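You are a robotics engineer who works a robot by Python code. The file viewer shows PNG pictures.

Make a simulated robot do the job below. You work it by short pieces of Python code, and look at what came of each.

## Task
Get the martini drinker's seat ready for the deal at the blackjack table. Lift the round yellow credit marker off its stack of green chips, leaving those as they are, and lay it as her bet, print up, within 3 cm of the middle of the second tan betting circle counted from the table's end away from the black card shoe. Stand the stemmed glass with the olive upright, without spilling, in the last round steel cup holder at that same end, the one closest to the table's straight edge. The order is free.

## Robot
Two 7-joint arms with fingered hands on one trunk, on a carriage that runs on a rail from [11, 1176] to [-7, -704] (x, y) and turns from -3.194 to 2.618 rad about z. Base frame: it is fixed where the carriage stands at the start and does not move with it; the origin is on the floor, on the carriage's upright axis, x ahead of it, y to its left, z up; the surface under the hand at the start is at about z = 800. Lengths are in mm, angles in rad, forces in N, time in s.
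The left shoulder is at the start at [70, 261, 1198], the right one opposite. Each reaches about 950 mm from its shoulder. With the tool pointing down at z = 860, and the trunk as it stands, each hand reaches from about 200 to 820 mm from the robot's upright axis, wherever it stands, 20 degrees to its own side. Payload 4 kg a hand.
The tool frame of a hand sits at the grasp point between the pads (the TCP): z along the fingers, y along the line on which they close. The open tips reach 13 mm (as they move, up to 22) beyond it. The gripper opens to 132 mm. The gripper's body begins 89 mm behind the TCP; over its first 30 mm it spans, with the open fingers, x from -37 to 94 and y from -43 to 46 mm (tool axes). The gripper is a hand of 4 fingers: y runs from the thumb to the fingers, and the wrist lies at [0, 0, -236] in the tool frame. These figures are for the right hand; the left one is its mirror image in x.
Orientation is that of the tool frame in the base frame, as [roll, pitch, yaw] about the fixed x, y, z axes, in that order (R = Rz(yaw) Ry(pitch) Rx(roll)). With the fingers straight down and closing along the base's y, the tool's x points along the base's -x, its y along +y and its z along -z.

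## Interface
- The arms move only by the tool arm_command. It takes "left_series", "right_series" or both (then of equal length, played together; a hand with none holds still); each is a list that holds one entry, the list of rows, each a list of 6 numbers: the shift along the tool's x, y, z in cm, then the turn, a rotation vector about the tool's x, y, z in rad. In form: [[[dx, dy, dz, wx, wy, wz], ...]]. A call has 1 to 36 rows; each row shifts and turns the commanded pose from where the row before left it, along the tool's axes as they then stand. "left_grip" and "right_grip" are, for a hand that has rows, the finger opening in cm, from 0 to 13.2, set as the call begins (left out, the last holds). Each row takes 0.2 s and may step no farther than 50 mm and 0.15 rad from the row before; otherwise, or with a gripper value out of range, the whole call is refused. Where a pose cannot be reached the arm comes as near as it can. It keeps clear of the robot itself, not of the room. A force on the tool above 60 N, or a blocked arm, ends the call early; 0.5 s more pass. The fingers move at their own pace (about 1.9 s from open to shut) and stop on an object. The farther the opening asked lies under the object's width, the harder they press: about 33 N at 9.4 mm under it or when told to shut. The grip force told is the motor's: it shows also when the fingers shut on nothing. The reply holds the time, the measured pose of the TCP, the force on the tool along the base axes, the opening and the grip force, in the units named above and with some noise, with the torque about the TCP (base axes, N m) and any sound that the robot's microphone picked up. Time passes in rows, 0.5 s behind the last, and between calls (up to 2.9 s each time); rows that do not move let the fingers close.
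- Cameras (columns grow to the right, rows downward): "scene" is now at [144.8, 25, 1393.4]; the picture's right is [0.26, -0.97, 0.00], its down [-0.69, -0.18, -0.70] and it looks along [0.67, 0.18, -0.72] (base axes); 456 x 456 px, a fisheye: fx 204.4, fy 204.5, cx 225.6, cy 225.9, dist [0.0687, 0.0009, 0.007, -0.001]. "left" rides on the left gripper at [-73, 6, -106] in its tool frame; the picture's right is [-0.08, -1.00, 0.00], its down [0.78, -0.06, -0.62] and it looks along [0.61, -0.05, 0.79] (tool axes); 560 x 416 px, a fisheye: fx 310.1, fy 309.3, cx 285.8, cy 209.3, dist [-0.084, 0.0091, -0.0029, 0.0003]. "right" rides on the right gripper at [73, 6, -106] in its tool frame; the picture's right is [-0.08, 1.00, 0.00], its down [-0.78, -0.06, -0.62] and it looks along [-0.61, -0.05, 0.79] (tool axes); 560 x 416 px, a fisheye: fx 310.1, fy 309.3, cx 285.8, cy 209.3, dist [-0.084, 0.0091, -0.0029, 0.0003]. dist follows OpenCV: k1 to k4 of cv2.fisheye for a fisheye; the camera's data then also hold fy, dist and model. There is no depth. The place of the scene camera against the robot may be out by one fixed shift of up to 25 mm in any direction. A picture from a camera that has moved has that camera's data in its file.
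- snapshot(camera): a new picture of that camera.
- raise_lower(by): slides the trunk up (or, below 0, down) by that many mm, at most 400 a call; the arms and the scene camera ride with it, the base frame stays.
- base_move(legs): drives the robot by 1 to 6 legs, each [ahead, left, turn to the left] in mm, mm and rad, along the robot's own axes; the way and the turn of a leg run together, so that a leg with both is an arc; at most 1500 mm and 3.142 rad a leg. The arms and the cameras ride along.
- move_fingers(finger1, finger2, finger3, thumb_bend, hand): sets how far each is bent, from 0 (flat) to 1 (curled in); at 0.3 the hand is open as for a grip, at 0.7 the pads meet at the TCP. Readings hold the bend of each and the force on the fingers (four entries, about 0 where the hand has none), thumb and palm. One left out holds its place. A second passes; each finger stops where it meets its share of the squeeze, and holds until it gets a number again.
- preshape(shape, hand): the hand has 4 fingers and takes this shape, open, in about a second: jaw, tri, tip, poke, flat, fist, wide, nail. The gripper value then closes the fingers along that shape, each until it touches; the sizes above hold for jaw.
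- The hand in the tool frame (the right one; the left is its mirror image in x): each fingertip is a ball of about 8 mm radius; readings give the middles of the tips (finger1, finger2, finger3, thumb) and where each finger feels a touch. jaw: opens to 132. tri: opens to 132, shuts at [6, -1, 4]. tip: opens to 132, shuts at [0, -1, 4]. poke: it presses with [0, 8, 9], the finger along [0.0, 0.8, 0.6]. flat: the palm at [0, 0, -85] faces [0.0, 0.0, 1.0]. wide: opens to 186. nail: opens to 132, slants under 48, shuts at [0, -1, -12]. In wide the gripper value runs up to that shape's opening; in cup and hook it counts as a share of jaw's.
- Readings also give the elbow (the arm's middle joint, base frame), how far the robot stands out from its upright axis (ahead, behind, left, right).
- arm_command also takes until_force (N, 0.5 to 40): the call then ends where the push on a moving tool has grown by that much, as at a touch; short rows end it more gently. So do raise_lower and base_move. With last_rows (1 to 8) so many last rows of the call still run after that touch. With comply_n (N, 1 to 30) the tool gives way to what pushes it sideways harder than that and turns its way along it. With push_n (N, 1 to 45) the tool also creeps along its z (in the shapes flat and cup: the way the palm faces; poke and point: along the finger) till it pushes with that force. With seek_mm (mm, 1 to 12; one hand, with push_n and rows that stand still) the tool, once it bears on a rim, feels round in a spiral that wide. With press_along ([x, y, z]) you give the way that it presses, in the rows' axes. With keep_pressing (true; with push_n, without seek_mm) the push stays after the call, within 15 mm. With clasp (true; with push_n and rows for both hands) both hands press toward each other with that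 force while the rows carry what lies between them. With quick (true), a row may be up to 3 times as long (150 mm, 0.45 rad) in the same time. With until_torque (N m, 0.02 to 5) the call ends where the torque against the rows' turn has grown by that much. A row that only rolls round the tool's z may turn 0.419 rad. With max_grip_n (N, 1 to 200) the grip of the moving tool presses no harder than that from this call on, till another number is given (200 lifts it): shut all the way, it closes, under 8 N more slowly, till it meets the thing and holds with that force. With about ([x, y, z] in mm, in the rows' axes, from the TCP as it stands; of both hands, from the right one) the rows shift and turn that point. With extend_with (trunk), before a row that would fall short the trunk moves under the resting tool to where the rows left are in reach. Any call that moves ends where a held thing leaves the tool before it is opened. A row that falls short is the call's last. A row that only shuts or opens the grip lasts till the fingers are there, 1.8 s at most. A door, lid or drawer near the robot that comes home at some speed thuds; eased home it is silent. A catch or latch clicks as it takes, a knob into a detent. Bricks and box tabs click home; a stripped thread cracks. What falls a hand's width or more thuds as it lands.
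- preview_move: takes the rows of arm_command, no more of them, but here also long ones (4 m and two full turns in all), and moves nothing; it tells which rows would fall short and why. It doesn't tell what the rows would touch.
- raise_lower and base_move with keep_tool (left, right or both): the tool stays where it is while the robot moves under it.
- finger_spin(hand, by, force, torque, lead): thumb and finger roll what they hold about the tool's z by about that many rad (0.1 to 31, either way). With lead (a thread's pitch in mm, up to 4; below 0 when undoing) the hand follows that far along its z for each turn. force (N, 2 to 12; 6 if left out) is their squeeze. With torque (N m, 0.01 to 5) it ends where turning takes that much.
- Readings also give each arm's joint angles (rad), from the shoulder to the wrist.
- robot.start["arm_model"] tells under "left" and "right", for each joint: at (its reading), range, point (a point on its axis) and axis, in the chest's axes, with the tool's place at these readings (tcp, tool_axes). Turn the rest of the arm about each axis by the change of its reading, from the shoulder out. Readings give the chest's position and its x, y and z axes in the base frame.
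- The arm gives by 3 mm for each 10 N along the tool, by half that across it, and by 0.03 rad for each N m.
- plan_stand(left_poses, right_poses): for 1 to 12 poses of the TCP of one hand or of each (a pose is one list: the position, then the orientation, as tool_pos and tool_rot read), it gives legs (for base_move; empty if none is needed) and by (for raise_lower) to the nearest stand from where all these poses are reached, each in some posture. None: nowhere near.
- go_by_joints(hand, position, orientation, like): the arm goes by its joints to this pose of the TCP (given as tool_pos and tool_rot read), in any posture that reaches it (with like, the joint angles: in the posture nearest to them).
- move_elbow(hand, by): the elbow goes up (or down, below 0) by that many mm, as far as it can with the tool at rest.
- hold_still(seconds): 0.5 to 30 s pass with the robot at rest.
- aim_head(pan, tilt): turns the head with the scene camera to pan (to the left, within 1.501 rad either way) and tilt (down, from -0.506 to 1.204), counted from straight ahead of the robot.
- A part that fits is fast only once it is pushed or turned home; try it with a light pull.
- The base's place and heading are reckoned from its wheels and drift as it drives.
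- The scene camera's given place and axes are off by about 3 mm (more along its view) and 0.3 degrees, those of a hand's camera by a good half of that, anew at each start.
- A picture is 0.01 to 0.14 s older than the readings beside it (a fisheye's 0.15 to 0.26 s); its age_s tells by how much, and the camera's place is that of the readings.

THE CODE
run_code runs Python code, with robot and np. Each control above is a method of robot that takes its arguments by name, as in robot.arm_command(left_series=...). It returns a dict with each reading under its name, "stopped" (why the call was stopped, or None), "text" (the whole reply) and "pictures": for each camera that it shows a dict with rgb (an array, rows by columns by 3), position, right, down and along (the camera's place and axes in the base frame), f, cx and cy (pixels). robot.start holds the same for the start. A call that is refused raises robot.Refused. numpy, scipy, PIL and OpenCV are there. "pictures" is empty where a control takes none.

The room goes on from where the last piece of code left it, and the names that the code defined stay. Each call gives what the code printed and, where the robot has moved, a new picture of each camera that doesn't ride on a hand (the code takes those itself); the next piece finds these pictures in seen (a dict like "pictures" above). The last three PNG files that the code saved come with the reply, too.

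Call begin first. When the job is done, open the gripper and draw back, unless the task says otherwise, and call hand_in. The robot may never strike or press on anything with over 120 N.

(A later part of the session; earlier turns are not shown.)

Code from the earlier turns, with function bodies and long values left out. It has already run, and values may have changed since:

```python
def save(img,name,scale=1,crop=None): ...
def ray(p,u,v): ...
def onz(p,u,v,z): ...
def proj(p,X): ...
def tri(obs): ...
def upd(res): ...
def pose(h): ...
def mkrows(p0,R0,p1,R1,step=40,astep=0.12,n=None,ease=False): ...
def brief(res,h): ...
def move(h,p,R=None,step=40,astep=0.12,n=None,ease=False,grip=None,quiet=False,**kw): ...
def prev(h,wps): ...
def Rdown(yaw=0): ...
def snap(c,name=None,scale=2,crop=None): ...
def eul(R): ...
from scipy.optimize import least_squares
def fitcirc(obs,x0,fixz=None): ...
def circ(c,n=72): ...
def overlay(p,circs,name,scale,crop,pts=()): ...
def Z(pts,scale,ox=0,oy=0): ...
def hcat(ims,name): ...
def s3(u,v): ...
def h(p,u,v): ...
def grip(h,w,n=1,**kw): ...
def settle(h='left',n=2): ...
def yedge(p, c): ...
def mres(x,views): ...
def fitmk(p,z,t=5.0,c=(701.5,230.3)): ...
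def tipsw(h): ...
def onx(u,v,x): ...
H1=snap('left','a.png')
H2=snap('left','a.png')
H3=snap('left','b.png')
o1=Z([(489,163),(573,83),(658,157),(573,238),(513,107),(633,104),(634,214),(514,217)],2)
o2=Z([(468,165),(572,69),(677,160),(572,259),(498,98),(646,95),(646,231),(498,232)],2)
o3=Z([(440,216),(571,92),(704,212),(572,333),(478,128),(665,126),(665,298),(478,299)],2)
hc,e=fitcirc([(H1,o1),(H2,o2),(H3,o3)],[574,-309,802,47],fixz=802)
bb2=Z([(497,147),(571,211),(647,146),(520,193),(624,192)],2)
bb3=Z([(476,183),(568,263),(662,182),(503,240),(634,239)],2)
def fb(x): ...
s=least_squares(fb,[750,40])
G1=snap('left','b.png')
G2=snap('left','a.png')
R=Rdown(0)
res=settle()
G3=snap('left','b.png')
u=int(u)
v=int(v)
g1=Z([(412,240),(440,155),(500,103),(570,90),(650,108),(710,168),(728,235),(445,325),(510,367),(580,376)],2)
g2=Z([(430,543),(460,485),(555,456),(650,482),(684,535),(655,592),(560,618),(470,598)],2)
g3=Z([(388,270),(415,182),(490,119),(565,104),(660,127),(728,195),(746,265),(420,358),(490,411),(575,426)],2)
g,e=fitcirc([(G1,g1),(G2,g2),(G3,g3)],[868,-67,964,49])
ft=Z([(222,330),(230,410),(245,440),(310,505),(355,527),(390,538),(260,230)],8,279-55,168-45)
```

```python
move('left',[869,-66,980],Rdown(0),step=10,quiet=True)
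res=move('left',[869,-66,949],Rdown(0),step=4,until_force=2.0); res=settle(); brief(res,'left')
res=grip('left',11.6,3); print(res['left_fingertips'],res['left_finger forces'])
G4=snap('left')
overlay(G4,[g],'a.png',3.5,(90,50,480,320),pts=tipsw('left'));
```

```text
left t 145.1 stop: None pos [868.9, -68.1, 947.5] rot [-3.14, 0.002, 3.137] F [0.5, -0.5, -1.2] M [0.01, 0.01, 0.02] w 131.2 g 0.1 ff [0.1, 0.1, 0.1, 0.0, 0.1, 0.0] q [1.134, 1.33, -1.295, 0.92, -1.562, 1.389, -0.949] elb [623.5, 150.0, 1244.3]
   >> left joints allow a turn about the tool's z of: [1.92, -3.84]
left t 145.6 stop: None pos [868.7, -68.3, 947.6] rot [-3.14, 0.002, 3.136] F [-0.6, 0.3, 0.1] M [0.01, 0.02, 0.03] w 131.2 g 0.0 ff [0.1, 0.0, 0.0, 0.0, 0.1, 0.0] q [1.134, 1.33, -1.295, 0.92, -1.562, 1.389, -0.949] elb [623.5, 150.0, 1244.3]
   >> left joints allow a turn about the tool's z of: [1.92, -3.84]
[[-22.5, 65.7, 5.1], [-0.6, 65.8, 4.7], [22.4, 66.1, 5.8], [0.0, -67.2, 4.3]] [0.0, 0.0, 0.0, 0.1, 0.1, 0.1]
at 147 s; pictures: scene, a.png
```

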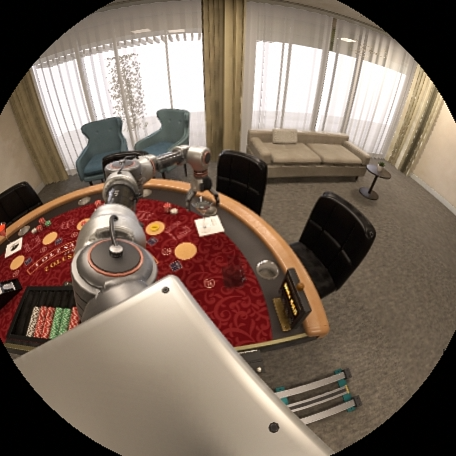

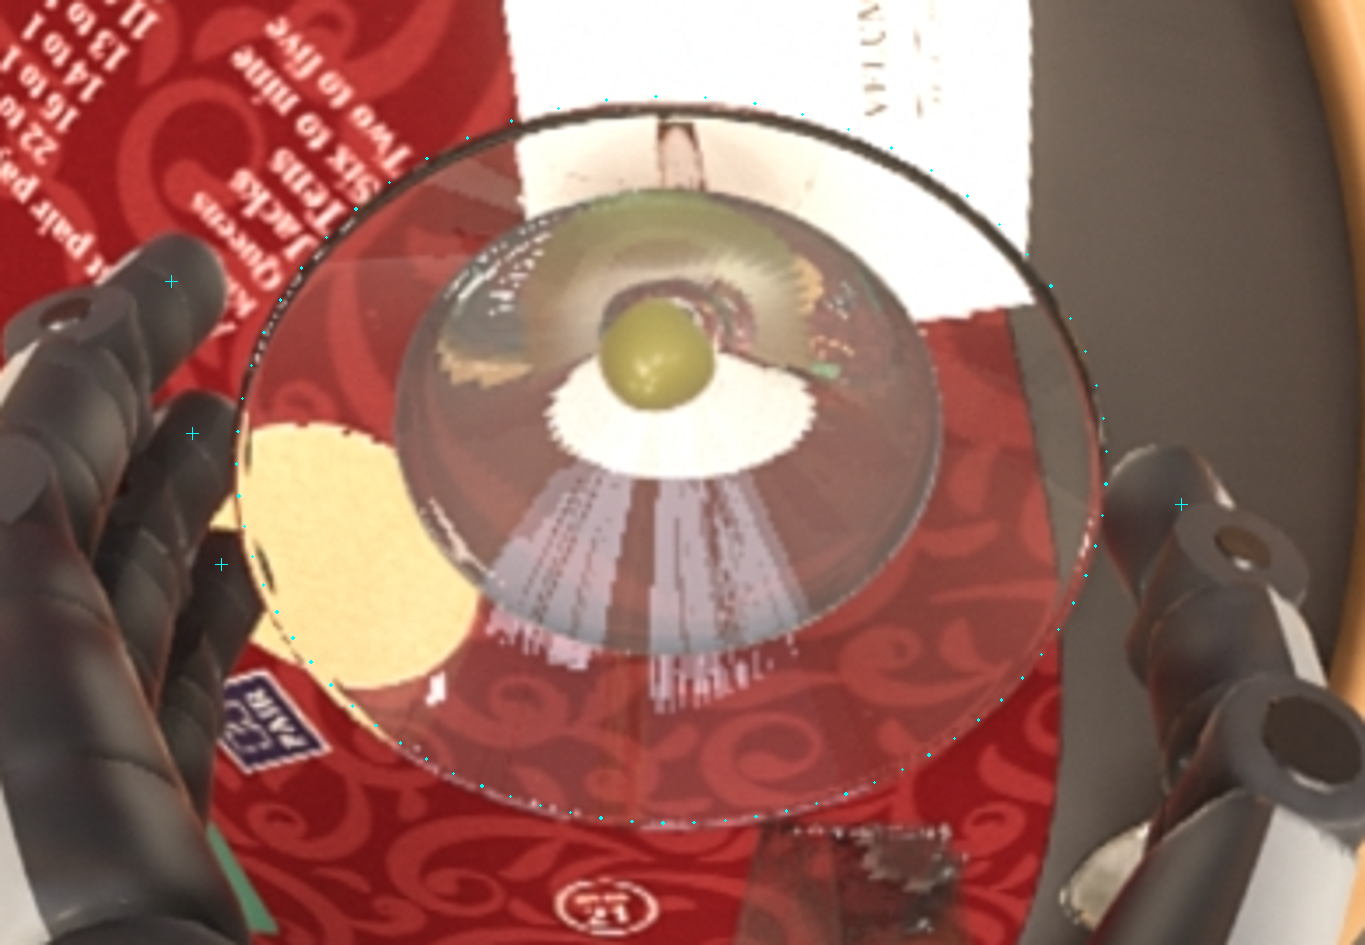

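```python
g4=Z([(236,470),(265,335),(350,215),(500,126),(670,103),(850,133),(1000,230),(1080,355),(1101,480),(1060,620),(900,772),(680,827),(480,790),(300,655)],3.5,90,50)
x,e=fitcirc([(G4,g4)],g,fixz=961.5);print(x,e)
def tool_cam(p_):  # picture with nominal camera pose in tool frame
    d=dict(p_); d.update(position=np.array([-73,6,-106.]),right=camT['right'],down=camT['down'],along=camT['along']); return d
# average camera axes in tool frame
p,R=pose('left'); camT={k:R.T@G4[k] for k in ('right','down','along')}; print(R.T@(G4['position']-p),camT)
print('in tool',R.T@(x[:3]-p))
def rim_in_tool(pic,pts,r=48.8):
    c=tool_cam(pic)
    def f(x): return [np.hypot(*(onz(c,u,v,x[2])[:2]-x[:2]))-r for u,v in pts]
    s=least_squares(f,[0,0,-12]); return s.x,np.std(s.fun)
print(rim_in_tool(G4,g4))
```

```text
[869.4 -65.2 961.5  48.9] 0.225492390337347
[ -71.9    6.1 -106.9] {'right': array([-0.1, -1. ,  0. ]), 'down': array([ 0.8, -0.1, -0.6]), 'along': array([ 0.6, -0. ,  0.8])}
in tool [ -0.7   3.1 -13.8]
(array([ -2. ,   3. , -13.1]), np.float64(0.2604713154956463))
at 147 s; pictures: none, as the robot has not moved
```

```python
res=upd(robot.arm_command(left_series=[[[-0.04,0.12,0,0,0,0]]*2+[[0]*6]*2])); brief(res,'left')
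res=grip('left',10.6,2,max_grip_n=6); brief(res,'left')
res=grip('left',7.0,10,max_grip_n=6); brief(res,'left'); print(res['left_fingertips'],res['left_bend']); print(res['text'])
G5=snap('left')
overlay(G5,[g],'a.png',3.5,(90,50,480,320),pts=tipsw('left'));
```

```text
left t 148.1 stop: None pos [869.5, -65.5, 948.2] rot [-3.14, 0.002, 3.137] F [-0.3, 0.0, -0.7] M [0.02, -0.03, 0.0] w 115.1 g 0.1 ff [0.1, 0.0, 0.0, 0.1, 0.0, 0.0] q [1.133, 1.333, -1.295, 0.918, -1.56, 1.388, -0.955] elb [622.7, 149.3, 1242.5]
   >> left joints allow a turn about the tool's z of: [1.92, -3.84]
left t 149.3 stop: None pos [869.6, -65.4, 948.2] rot [-3.14, 0.002, 3.137] F [-0.1, -0.2, -0.1] M [-0.06, -0.02, 0.01] w 106.1 g 0.0 ff [0.1, 0.1, 0.1, 0.1, 0.1, 0.1] q [1.133, 1.333, -1.295, 0.918, -1.56, 1.389, -0.955] elb [623.1, 150.4, 1244.0]
   >> left joints allow a turn about the tool's z of: [1.92, -3.84]
left t 152.1 stop: None pos [869.7, -65.4, 947.8] rot [-3.142, 0.002, 3.137] F [0.6, -0.4, 0.4] M [0.05, 0.03, 0.02] w 79.5 g 5.9 ff [1.0, 5.2, 0.7, 0.0, 6.8, 0.0] q [1.133, 1.333, -1.295, 0.916, -1.56, 1.389, -0.955] elb [624.8, 150.5, 1244.3]
   >> left joints allow a turn about the tool's z of: [1.92, -3.84]
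[[-22.7, 45.5, 5.9], [-0.1, 48.5, 5.0], [23.0, 43.8, 5.3], [0.1, -52.9, 3.7]] [0.47, 0.45, 0.48, 0.45]
time_s: 152.1
left_tool_pos: [869.7, -65.4, 947.8]
left_tool_rot: [-3.142, 0.002, 3.137]
left_wrist_force: [0.6, -0.4, 0.4]
left_mean force: [0.03, -0.16, -0.05]
left_moment: [0.05, 0.03, 0.02]
left_gripper_width: 79.5
left_grasp_force: 5.9
left_shape: jaw
left_bend: [0.47, 0.45, 0.48, 0.45]
left_finger forces: [1.0, 5.2, 0.7, 0.0, 6.8, 0.0]
left_fingertips: [[-22.7, 45.5, 5.9], [-0.1, 48.5, 5.0], [23.0, 43.8, 5.3], [0.1, -52.9, 3.7]]
left_touch: [[-20.5, 48.8, -15.3], [-0.6, 52.9, -14.6], [19.3, 47.9, -15.0], [-2.0, -46.2, -16.7]]
left_joint angles: [1.133, 1.333, -1.295, 0.916, -1.56, 1.389, -0.955]
left_elbow: [624.8, 150.5, 1244.3]
right_tool_pos: [-22.8, -519.9, 1140.1]
right_tool_rot: [-3.134, -0.001, 1.185]
right_wrist_force: [-0.4, 0.7, 0.5]
right_mean force: [0.04, 0.03, 0.06]
right_moment: [0.0, 0.02, 0.01]
right_gripper_width: 131.7
right_grasp_force: 0.0
right_shape: jaw
right_bend: [0.3, 0.3, 0.3, 0.3]
right_finger forces: [0.0, 0.0, 0.0, 0.1, 0.0, 0.0]
right_fingertips: [[23.2, 74.3, 5.6], [-0.1, 74.1, 6.1], [-23.3, 74.0, 5.3], [0.3, -75.0, 3.9]]
right_joint angles: [1.686, 1.068, -1.372, 2.382, 1.834, -1.74, 0.675]
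right_elbow: [-360.2, -523.5, 1315.6]
left joints allow a turn about the tool's z of: [1.92, -3.84]
trunk travel left (down, up): [-765.0, 175.0]
robot x, y, heading: [-0.8, -4.2, -1.045]
stands out: [850.0, 1258.0, 829.0, 642.0]
chest position: [0.3, 0.1, 1286.2]
chest axes: [[0.4972, -0.8676, -0.0001], [0.8676, 0.4972, -0.0001], [0.0001, 0.0, 1.0]]
head pan, tilt: [0.901, 0.75]
at 152 s; pictures: scene, a.png
```

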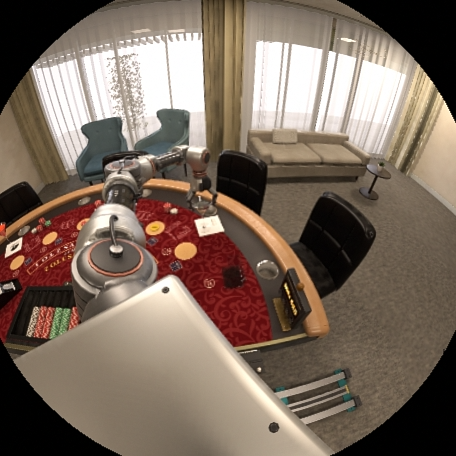

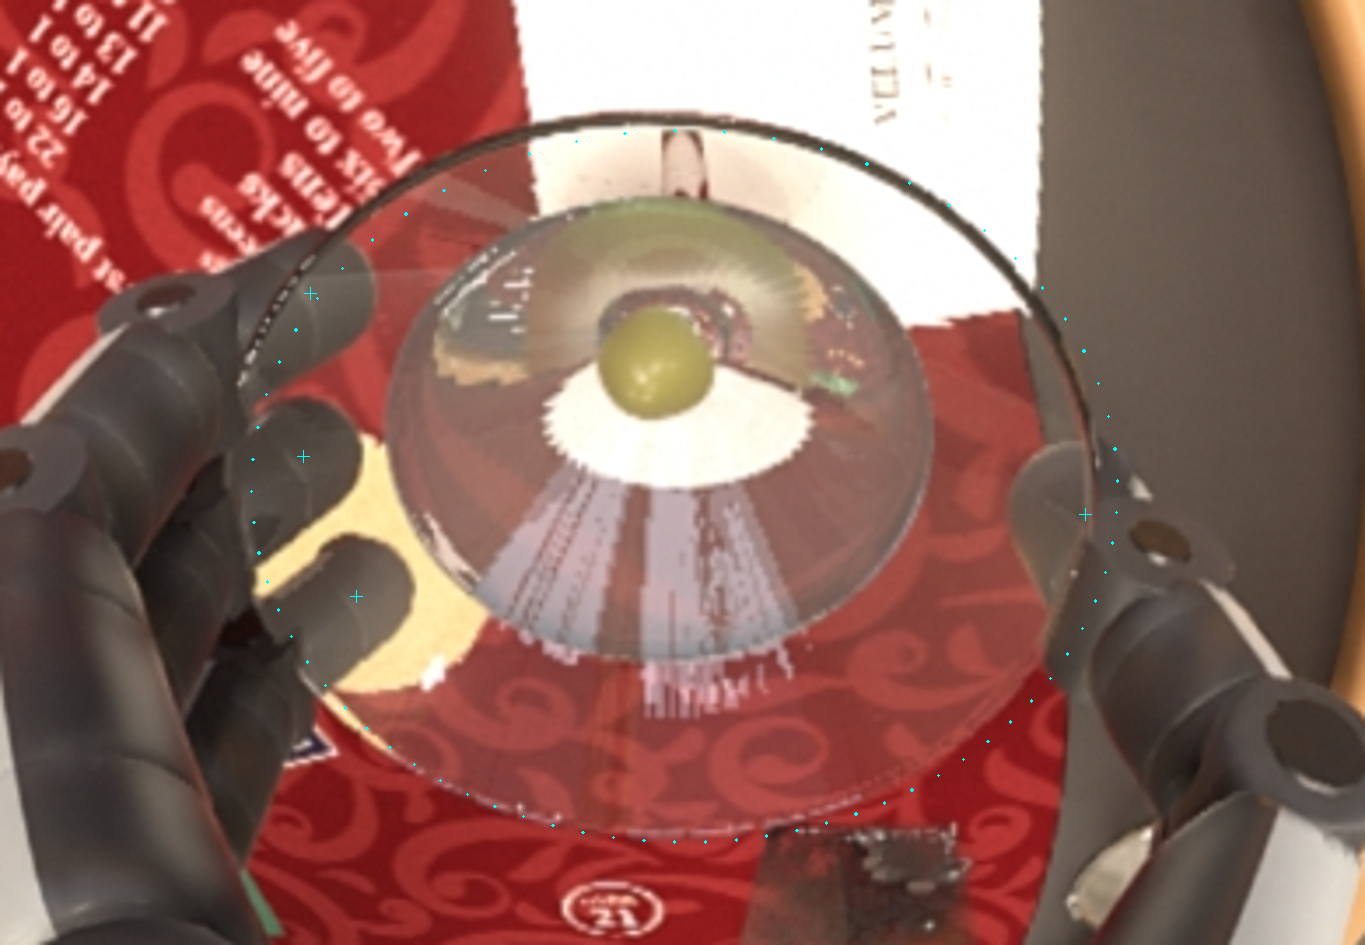

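```python
res=grip('left',6.0,5,max_grip_n=9); brief(res,'left'); print(res['left_fingertips'],res['left_touch'])
G6=snap('left')
res=upd(robot.arm_command(left_series=[[[0,0,-0.1,0,0,0]]*4+[[0,0,-0.2,0,0,0]]*4+[[0]*6]*4])); brief(res,'left'); print(res['left_fingertips'],res['left_touch'],res['left_mean force'])
G7=snap('left')
res=upd(robot.hold_still(seconds=2)); brief(res,'left'); print(res['left_fingertips'],res['left_touch'])
G8=snap('left')
overlay(G6,[],'a.png',3,(90,30,480,320));overlay(G8,[],'b.png',3,(90,30,480,320));
snap('scene','c.png',8,(160,160,260,250));
```

```text
left t 153.3 stop: None pos [869.6, -65.4, 947.8] rot [-3.142, 0.002, 3.137] F [0.0, 0.1, 0.5] M [0.05, 0.03, -0.01] w 78.7 g 8.8 ff [2.0, 6.4, 1.5, 0.0, 9.9, 0.0] q [1.133, 1.332, -1.295, 0.916, -1.56, 1.389, -0.955] elb [624.8, 150.5, 1244.3]
   >> left joints allow a turn about the tool's z of: [1.92, -3.84]
[[-22.8, 44.6, 6.1], [0.6, 50.1, 4.9], [23.0, 43.8, 5.3], [-0.3, -51.8, 4.3]] [[-20.8, 48.5, -14.7], [-1.3, 52.7, -15.6], [19.0, 48.3, -15.2], [-2.4, -46.8, -17.4]]
left t 155.8 stop: None pos [869.2, -65.6, 959.5] rot [-3.14, 0.002, 3.137] F [-0.1, 0.3, -2.9] M [0.01, -0.01, 0.02] w 78.7 g 9.4 ff [2.1, 6.5, 1.5, 0.0, 9.8, 0.0] q [1.152, 1.342, -1.286, 0.93, -1.571, 1.414, -0.949] elb [624.7, 151.6, 1250.0]
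   >> left joints allow a turn about the tool's z of: [1.92, -3.84]
[[-22.8, 44.6, 6.1], [0.6, 50.1, 4.9], [23.0, 43.8, 5.3], [-0.3, -51.8, 4.3]] [[-21.2, 50.0, -14.8], [-0.9, 53.2, -15.6], [18.6, 48.1, -14.7], [-1.9, -46.7, -17.2]] [0.37, -0.12, -2.16]
left t 157.8 stop: None pos [869.2, -65.7, 959.4] rot [-3.14, 0.002, 3.136] F [-0.3, -0.4, -2.1] M [-0.04, -0.01, -0.01] w 78.7 g 9.0 ff [1.9, 6.4, 1.5, 0.0, 9.8, 0.0] q [1.152, 1.342, -1.286, 0.93, -1.573, 1.414, -0.949] elb [624.7, 151.6, 1250.0]
[[-22.8, 44.6, 6.1], [0.6, 50.1, 4.9], [23.0, 43.8, 5.3], [-0.3, -51.8, 4.3]] [[-21.1, 48.1, -14.4], [-1.6, 52.9, -14.9], [19.4, 48.3, -15.7], [-2.2, -46.8, -16.9]]
at 158 s; pictures: scene, a.png, b.png, c.png
```

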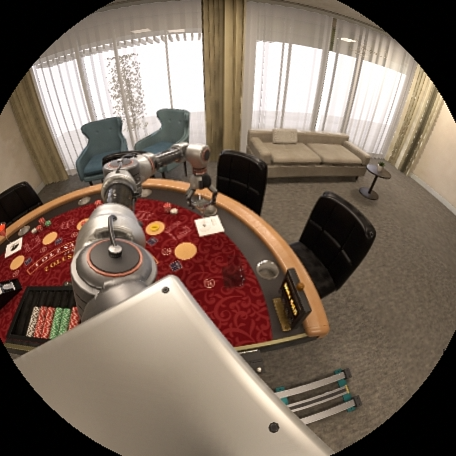

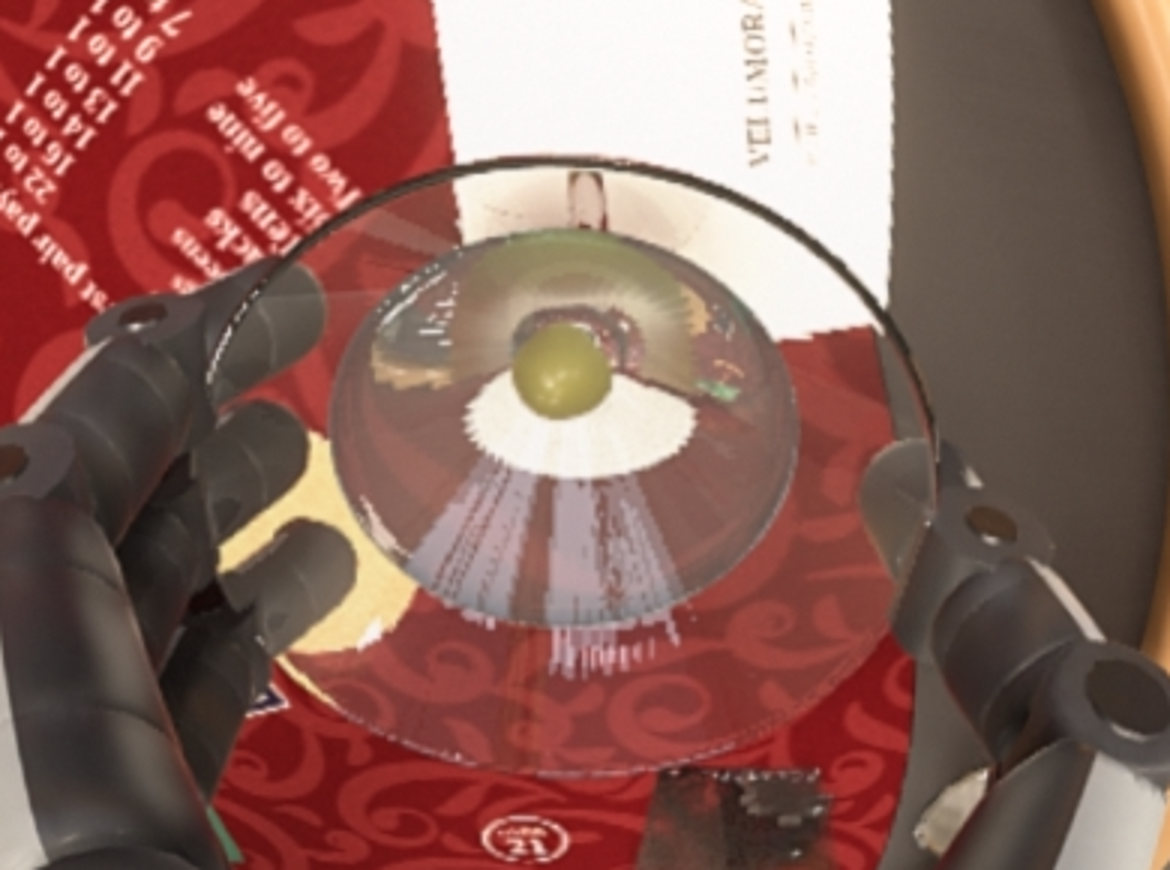

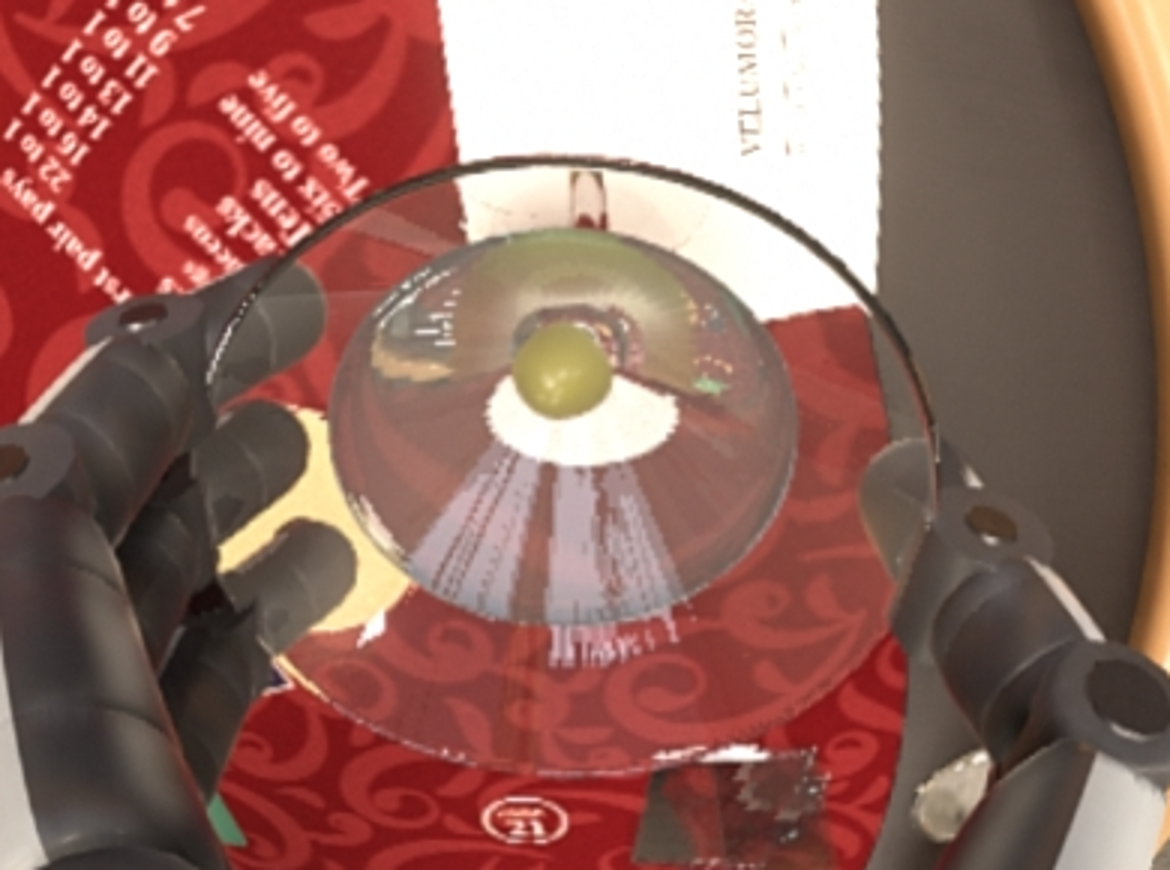

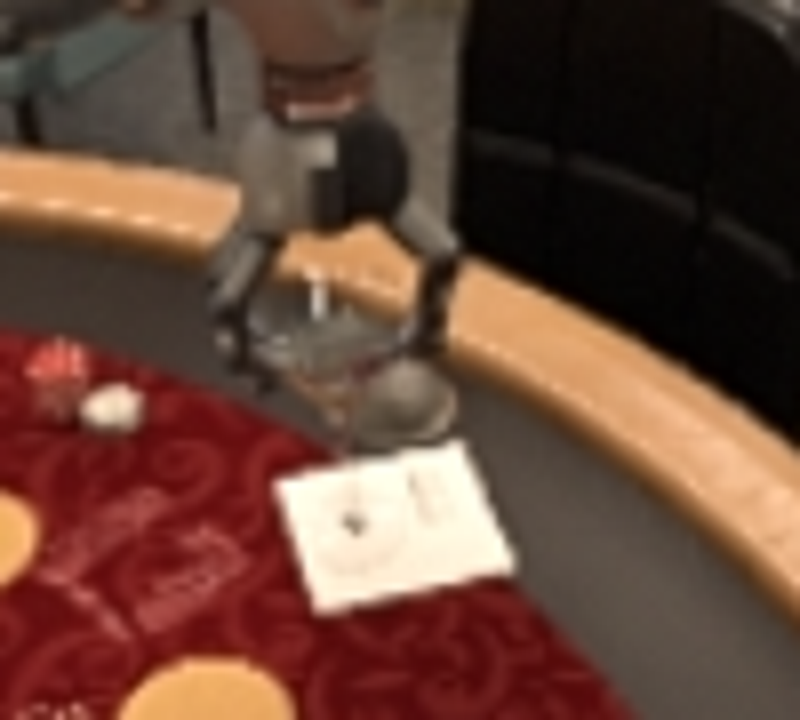

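```python
res=move('left',[869,-66,1025],Rdown(0),n=16,ease=True); print(res['left_touch'])
if not res['stopped']:
    res=move('left',[700,-255,1025],Rdown(0),n=36,ease=True); print(res['left_touch'])
    res=settle(n=3)
    G9=snap('left'); overlay(G9,[],'a.png',3,(90,0,480,320))
```

```text
left t 161.3 stop: None pos [870.5, -65.8, 1024.3] rot [3.141, -0.007, 3.14] F [0.0, 0.0, -2.4] M [0.0, -0.01, -0.02] w 78.7 g 8.4 ff [2.0, 6.4, 1.5, 0.0, 9.7, 0.0] q [1.271, 1.36, -1.234, 0.949, -1.642, 1.576, -0.946] elb [623.0, 156.3, 1262.0]
   >> left joints allow a turn about the tool's z of: [1.92, -3.84]
[[-20.8, 48.9, -15.0], [-0.9, 53.8, -14.7], [18.7, 47.9, -15.0], [-2.5, -45.8, -17.0]]
left t 168.6 stop: None pos [700.1, -255.8, 1022.7] rot [3.14, 0.001, 3.14] F [0.5, -0.1, -2.7] M [-0.02, -0.02, -0.01] w 78.6 g 9.0 ff [2.0, 6.4, 1.5, 0.0, 9.6, 0.1] q [1.257, 1.114, -1.196, 1.36, -1.726, 1.628, -0.309] elb [629.7, 68.9, 1240.8]
   >> left joints allow a turn about the tool's z of: [2.618, -3.316]
[[-22.3, 49.0, -15.5], [-0.7, 52.7, -15.0], [19.3, 47.4, -15.3], [-1.7, -46.8, -17.5]]
at 169 s; pictures: scene, a.png
```

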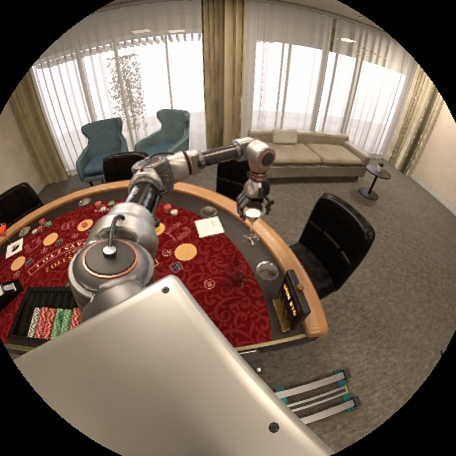

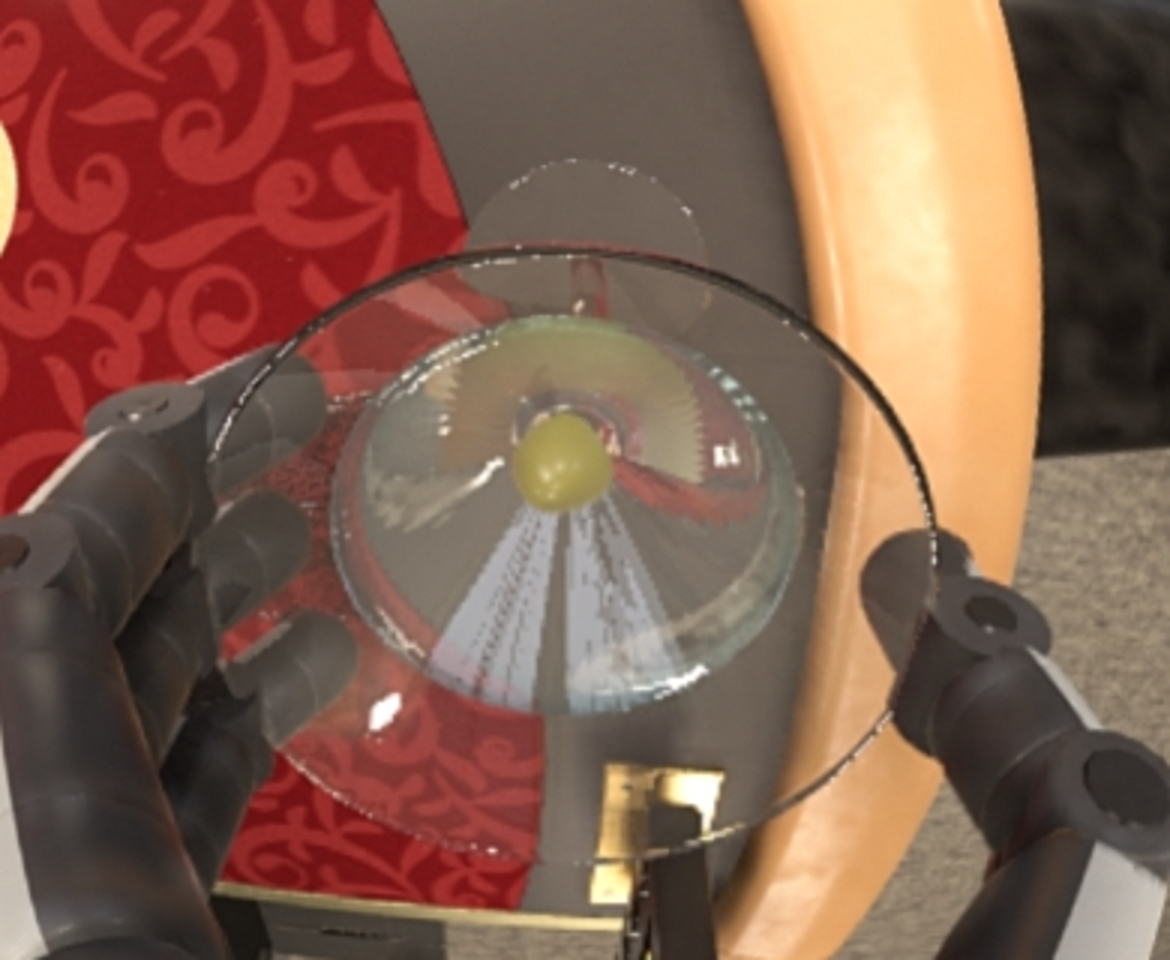

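```python
fp=Z([(470,232),(485,207),(513,185),(545,165),(575,159),(620,168),(655,183),(688,210),(704,245)],3,90,0)
c=tool_cam(G9)
def f(x): return [np.hypot(*(onz(c,u,v,145)[:2]-x[:2]))-34 for u,v in fp]
s=least_squares(f,[0,0]);print('foot in tool',s.x,np.std(s.fun))
def f(x): return [np.hypot(*(onz(c,u,v,145)[:2]-x[:2]))-x[2] for u,v in fp]
s2=least_squares(f,[0,0,34]);print('free radius',s2.x,np.std(s2.fun))
res=move('left',[576.2,-308,1023],Rdown(0),n=24,ease=True)
if not res['stopped']:
    res=move('left',[576.2,-308,970],Rdown(0),n=12,ease=True); res=settle(n=3); brief(res,'left')
    G10=snap('left'); overlay(G10,[],'a.png',7,(205,25,365,165))
    snap('scene','c.png',10,(230,210,310,300))
```

```text
foot in tool [-1.7  2.1] 0.49602433456512174
free radius [-1.1  2.1 34.4] 0.4789211382629715
left t 174.5 stop: None pos [576.1, -307.1, 1022.7] rot [3.14, 0.001, 3.14] F [0.1, 0.5, -2.3] M [-0.03, 0.0, 0.01] w 78.6 g 9.0 ff [1.8, 7.3, 1.5, 0.0, 10.1, 0.0] q [1.25, 0.976, -1.201, 1.592, -1.749, 1.676, 0.049] elb [626.0, 20.3, 1227.9]
   >> left joints allow a turn about the tool's z of: [2.967, -2.967]
left t 177.3 stop: None pos [576.9, -309.5, 971.4] rot [3.139, 0.001, -3.136] F [-0.6, -0.7, -2.9] M [0.05, 0.01, -0.03] w 78.6 g 8.9 ff [1.8, 7.4, 1.4, 0.0, 10.1, 0.1] q [1.173, 0.963, -1.225, 1.562, -1.796, 1.581, 0.044] elb [623.9, 22.1, 1210.0]
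   >> left joints allow a turn about the tool's z of: [2.967, -2.967]
left t 178.0 stop: None pos [576.9, -309.4, 971.4] rot [3.139, 0.001, -3.136] F [0.8, -0.8, -1.7] M [0.04, 0.04, -0.01] w 78.6 g 9.1 ff [1.7, 7.5, 1.4, 0.1, 10.0, 0.0] q [1.173, 0.963, -1.225, 1.562, -1.796, 1.581, 0.044] elb [623.9, 22.1, 1210.0]
   >> left joints allow a turn about the tool's z of: [2.967, -2.967]
at 178 s; pictures: scene, a.png, c.png
```

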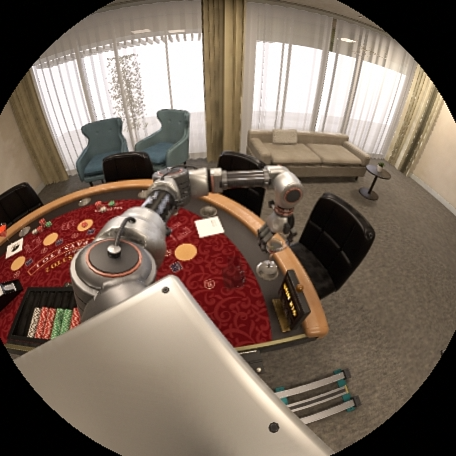

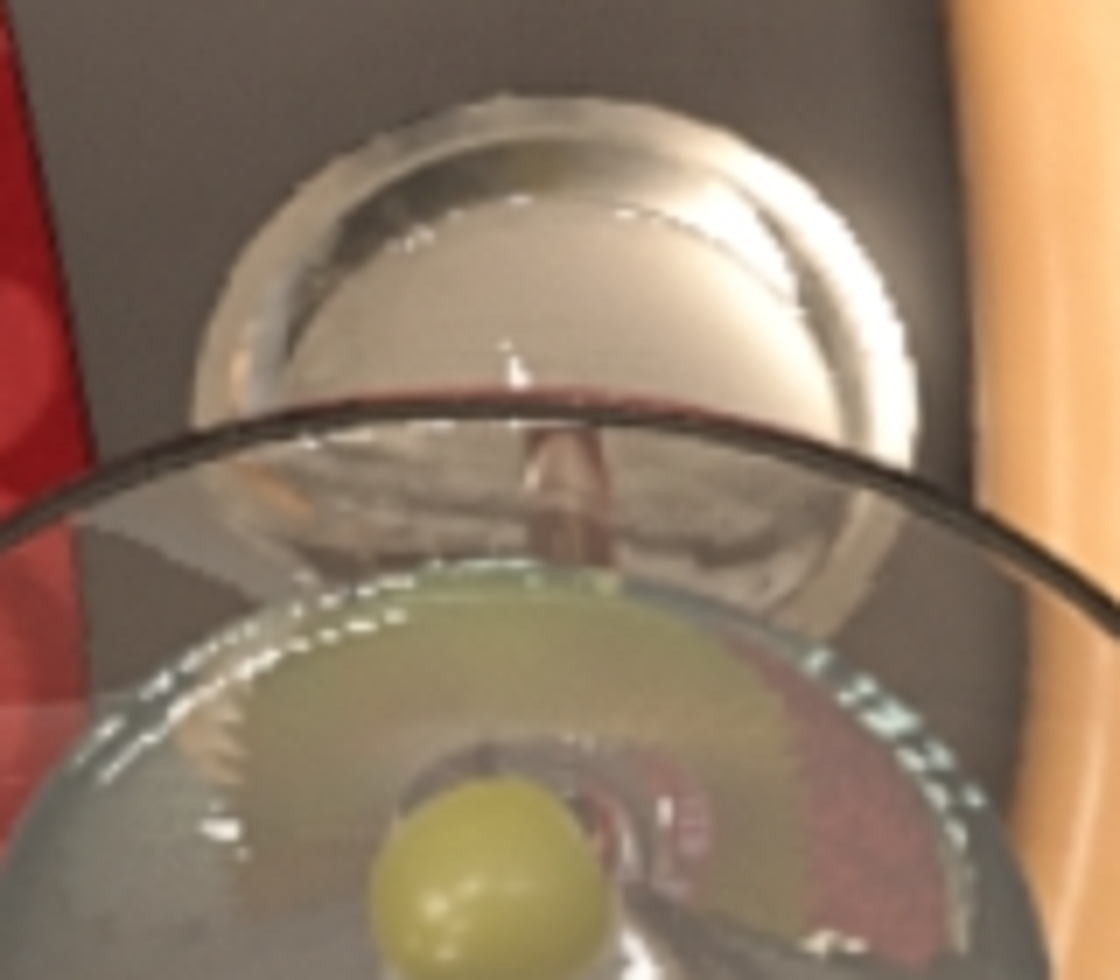

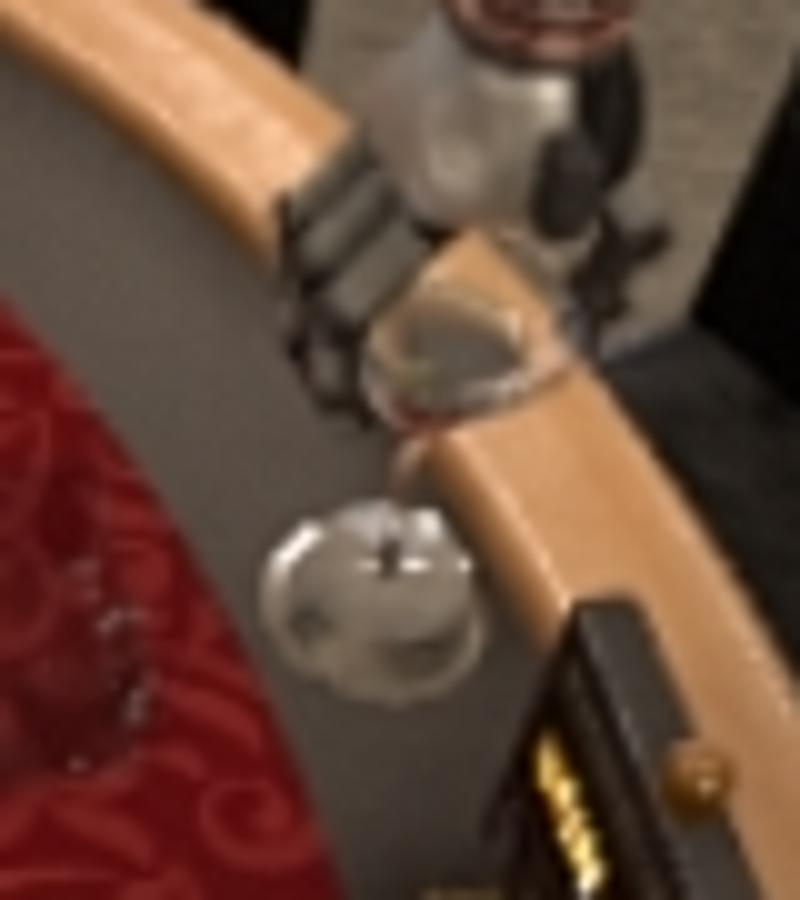

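```python
c=tool_cam(G10); p,R=pose('left')
hp=Z([(192,420),(215,305),(295,193),(400,124),(540,95),(690,117),(820,205),(895,315),(918,420)],7,205,25)
fp=Z([(285,375),(320,305),(415,240),(520,200),(628,210),(700,235),(800,312),(838,400)],7,205,25)
zh=p[2]-802
sh=least_squares(lambda x:[np.hypot(*(onz(c,u,v,zh)[:2]-x[:2]))-47.5 for u,v in hp],[0,0])
sf=least_squares(lambda x:[np.hypot(*(onz(c,u,v,145)[:2]-x[:2]))-34.2 for u,v in fp],[0,0])
print('holder',sh.x,np.std(sh.fun),'foot',sf.x,np.std(sf.fun))
d=sh.x-sf.x; print('shift',d)
if np.linalg.norm(d)<5:
    res=upd(robot.arm_command(left_series=[[[float(d[0])/20,float(d[1])/20,0.1,0,0,0]]*2+[[0,0,0.3,0,0,0]]*10+[[0]*6]*2],until_force=2.0)); brief(res,'left'); print(res.get('left_mean force'))
    G11=snap('left'); overlay(G11,[],'a.png',7,(205,25,365,165))
```

```text
holder [0.8 2.9] 0.18643047167597462 foot [-1.6  2.3] 0.45535053533738246
shift [2.4 0.6]
left t 181.0 stop: None pos [572.9, -307.2, 937.6] rot [3.139, 0.001, -3.136] F [0.4, 0.6, -1.7] M [-0.04, 0.01, -0.03] w 78.6 g 8.9 ff [1.8, 7.3, 1.3, 0.1, 10.1, 0.0] q [1.122, 0.953, -1.241, 1.546, -1.826, 1.524, 0.044] elb [621.4, 20.4, 1198.1]
   >> left joints allow a turn about the tool's z of: [2.967, -2.967]
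[0.17, -0.4, -2.66]
at 181 s; pictures: scene, a.png
```

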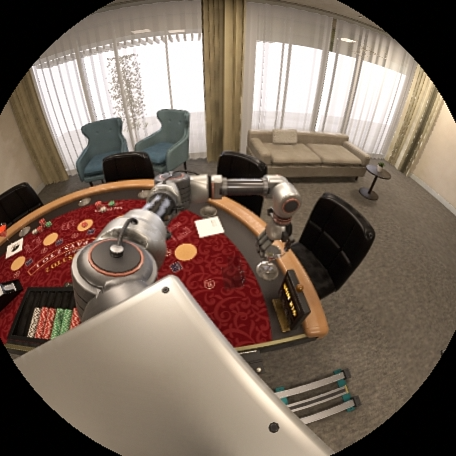

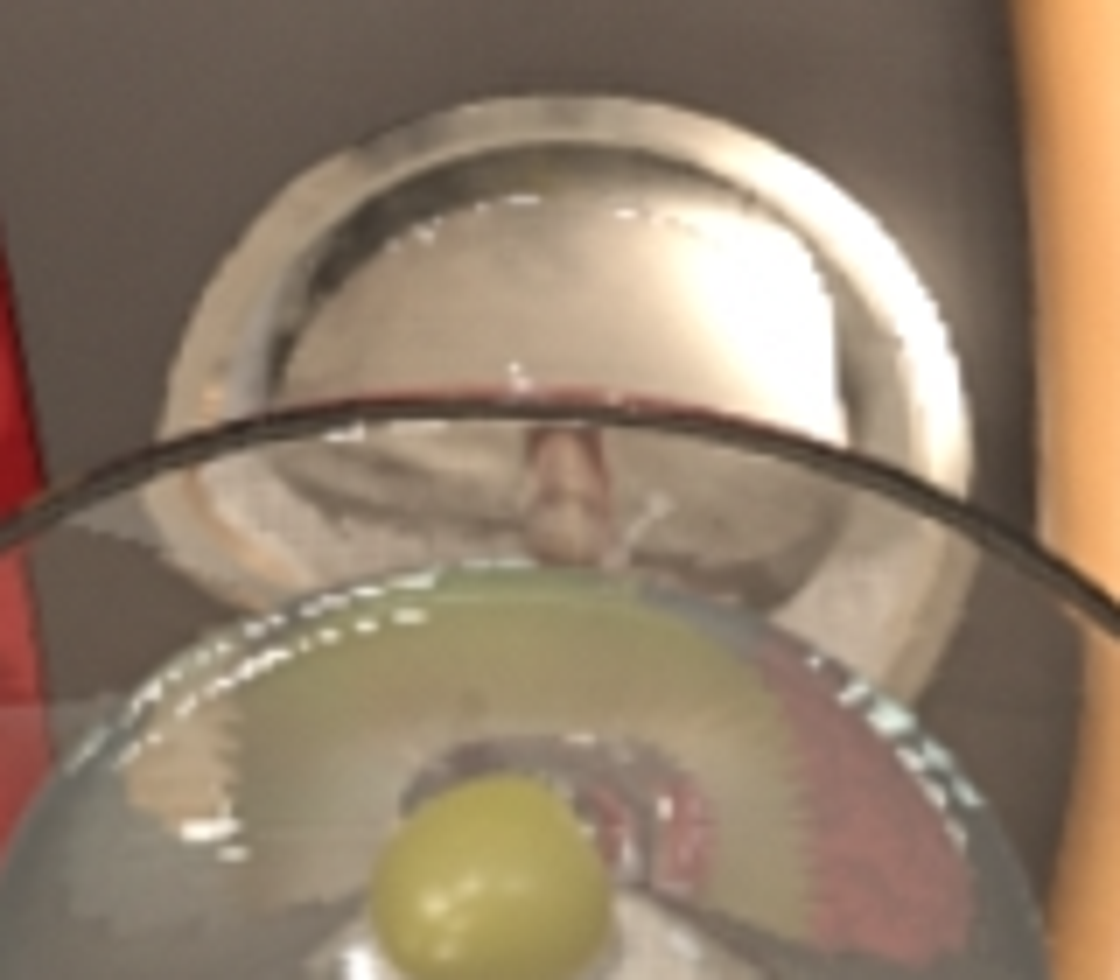

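```python
res=upd(robot.arm_command(left_series=[[[0.008,0,0.0,0,0,0]]+[[-0.01,-0.005,0.25,0,0,0]]*12+[[0,0,0.08,0,0,0]]*23],until_force=2.0)); brief(res,'left')
res=settle(n=4); brief(res,'left'); print(res.get('left_mean force'),res['left_touch'])
G12=snap('left'); overlay(G12,[],'a.png',3,(90,0,480,320));
```

```text
left t 187.7 stop: stopped in row 31 (left hand): the force on the tool changed by as much as was asked; the commanded pose now lies on the row's line, as far along as the tool got pos [573.9, -309.0, 896.3] rot [3.139, 0.001, -3.136] F [-0.1, -0.1, -2.8] M [0.0, 0.04, 0.02] w 78.6 g 8.9 ff [1.9, 7.4, 1.5, 0.0, 10.0, 0.1] q [1.068, 0.929, -1.26, 1.496, -1.859, 1.452, 0.023] elb [613.7, 18.7, 1180.7]
   >> left joints allow a turn about the tool's z of: [2.967, -2.967]
   >> stopped in row 31 (left hand): the force on the tool changed by as much as was asked; the commanded pose now lies on the row's line, as far along as the tool got
left t 188.6 stop: None pos [573.9, -309.0, 896.3] rot [3.139, 0.001, -3.136] F [0.3, -0.3, -1.1] M [0.0, -0.03, 0.0] w 78.6 g 8.4 ff [1.9, 7.4, 1.5, 0.0, 10.0, 0.1] q [1.066, 0.929, -1.258, 1.496, -1.859, 1.45, 0.023] elb [613.9, 19.0, 1183.6]
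   >> left joints allow a turn about the tool's z of: [2.967, -2.967]
[0.11, 0.04, -2.32] [[-21.8, 48.9, -14.8], [-1.3, 52.4, -14.6], [19.2, 49.0, -14.7], [-2.2, -45.9, -16.7]]
at 189 s; pictures: scene, a.png
```

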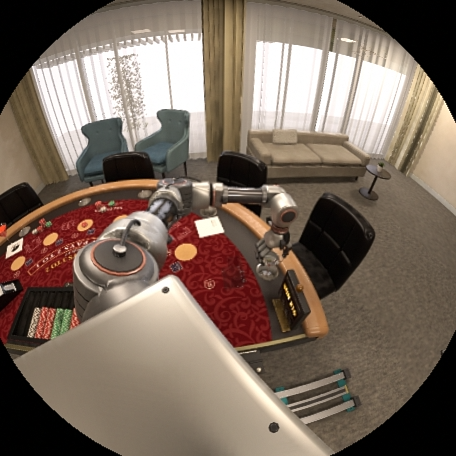

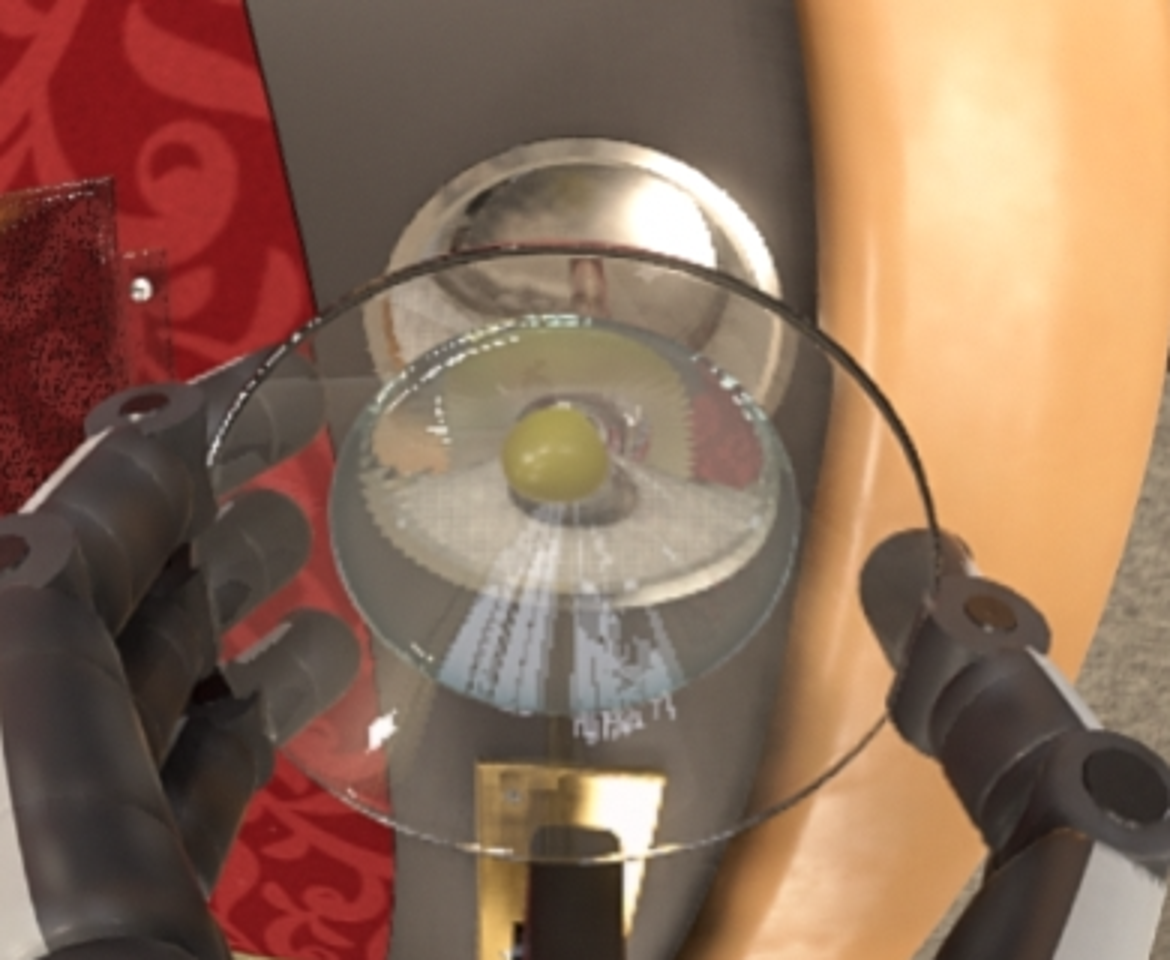

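```python
for i in range(8):
    res=upd(robot.arm_command(left_series=[[[0,0,0.04,0,0,0]]+[[0]*6]*4]))
    print(res['left_tool_pos'],res.get('left_mean force'),res['left_finger forces'],res['stopped'])
    if res['left_mean force'][2]>-0.6: break
```

```text
[573.9, -309.1, 896.1] [-0.06, -0.54, -0.67] [1.8, 7.2, 1.5, 0.1, 10.1, 0.1] None
[573.9, -309.1, 896.1] [0.09, -0.29, -0.58] [1.8, 7.3, 1.5, 0.0, 10.1, 0.0] None
at 191 s; pictures: scene
```

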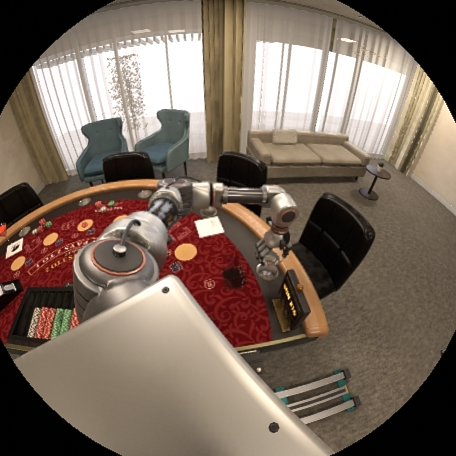

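```python
res=grip('left',6.0,4,max_grip_n=3); brief(res,'left'); print(res.get('left_mean force'))
res=grip('left',10.0,4); brief(res,'left'); print(res.get('left_mean force'),res['left_fingertips'])
res=grip('left',13.0,5); brief(res,'left'); print(res.get('left_mean force'),res['left_fingertips'])
G13=snap('left'); overlay(G13,[],'a.png',3,(90,0,480,320));
```

```text
left t 192.0 stop: None pos [574.0, -308.9, 895.9] rot [3.139, 0.001, -3.136] F [-1.0, 0.3, -1.5] M [0.03, -0.01, 0.01] w 80.0 g 3.6 ff [0.1, 3.9, 0.0, 0.0, 3.9, 0.1] q [1.066, 0.927, -1.26, 1.494, -1.859, 1.452, 0.023] elb [613.0, 15.9, 1182.6]
   >> left joints allow a turn about the tool's z of: [2.967, -2.967]
[0.08, -0.03, -0.97]
left t 194.0 stop: None pos [574.0, -309.0, 895.9] rot [3.139, 0.001, -3.136] F [-0.4, 0.5, -0.6] M [0.01, 0.02, 0.04] w 100.2 g 0.1 ff [0.0, 0.1, 0.1, 0.1, 0.0, 0.0] q [1.066, 0.929, -1.26, 1.494, -1.859, 1.45, 0.023] elb [613.3, 17.3, 1179.9]
   >> left joints allow a turn about the tool's z of: [2.967, -2.967]
[-0.02, -0.29, -0.28] [[-23.1, 58.1, 6.0], [0.0, 58.0, 4.8], [22.9, 58.4, 4.9], [-0.1, -60.3, 3.8]]
left t 195.8 stop: None pos [574.0, -309.0, 895.9] rot [3.139, 0.001, -3.136] F [-0.4, -0.4, -0.2] M [0.0, 0.01, 0.01] w 129.9 g 0.1 ff [0.0, 0.1, 0.0, 0.1, 0.0, 0.1] q [1.066, 0.929, -1.26, 1.494, -1.859, 1.45, 0.023] elb [613.3, 17.3, 1179.9]
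   >> left joints allow a turn about the tool's z of: [2.967, -2.967]
[0.14, -0.01, -0.01] [[-22.3, 73.1, 6.2], [0.3, 72.7, 4.6], [22.8, 73.0, 5.8], [-0.5, -74.0, 3.2]]
at 196 s; pictures: scene, a.png
```

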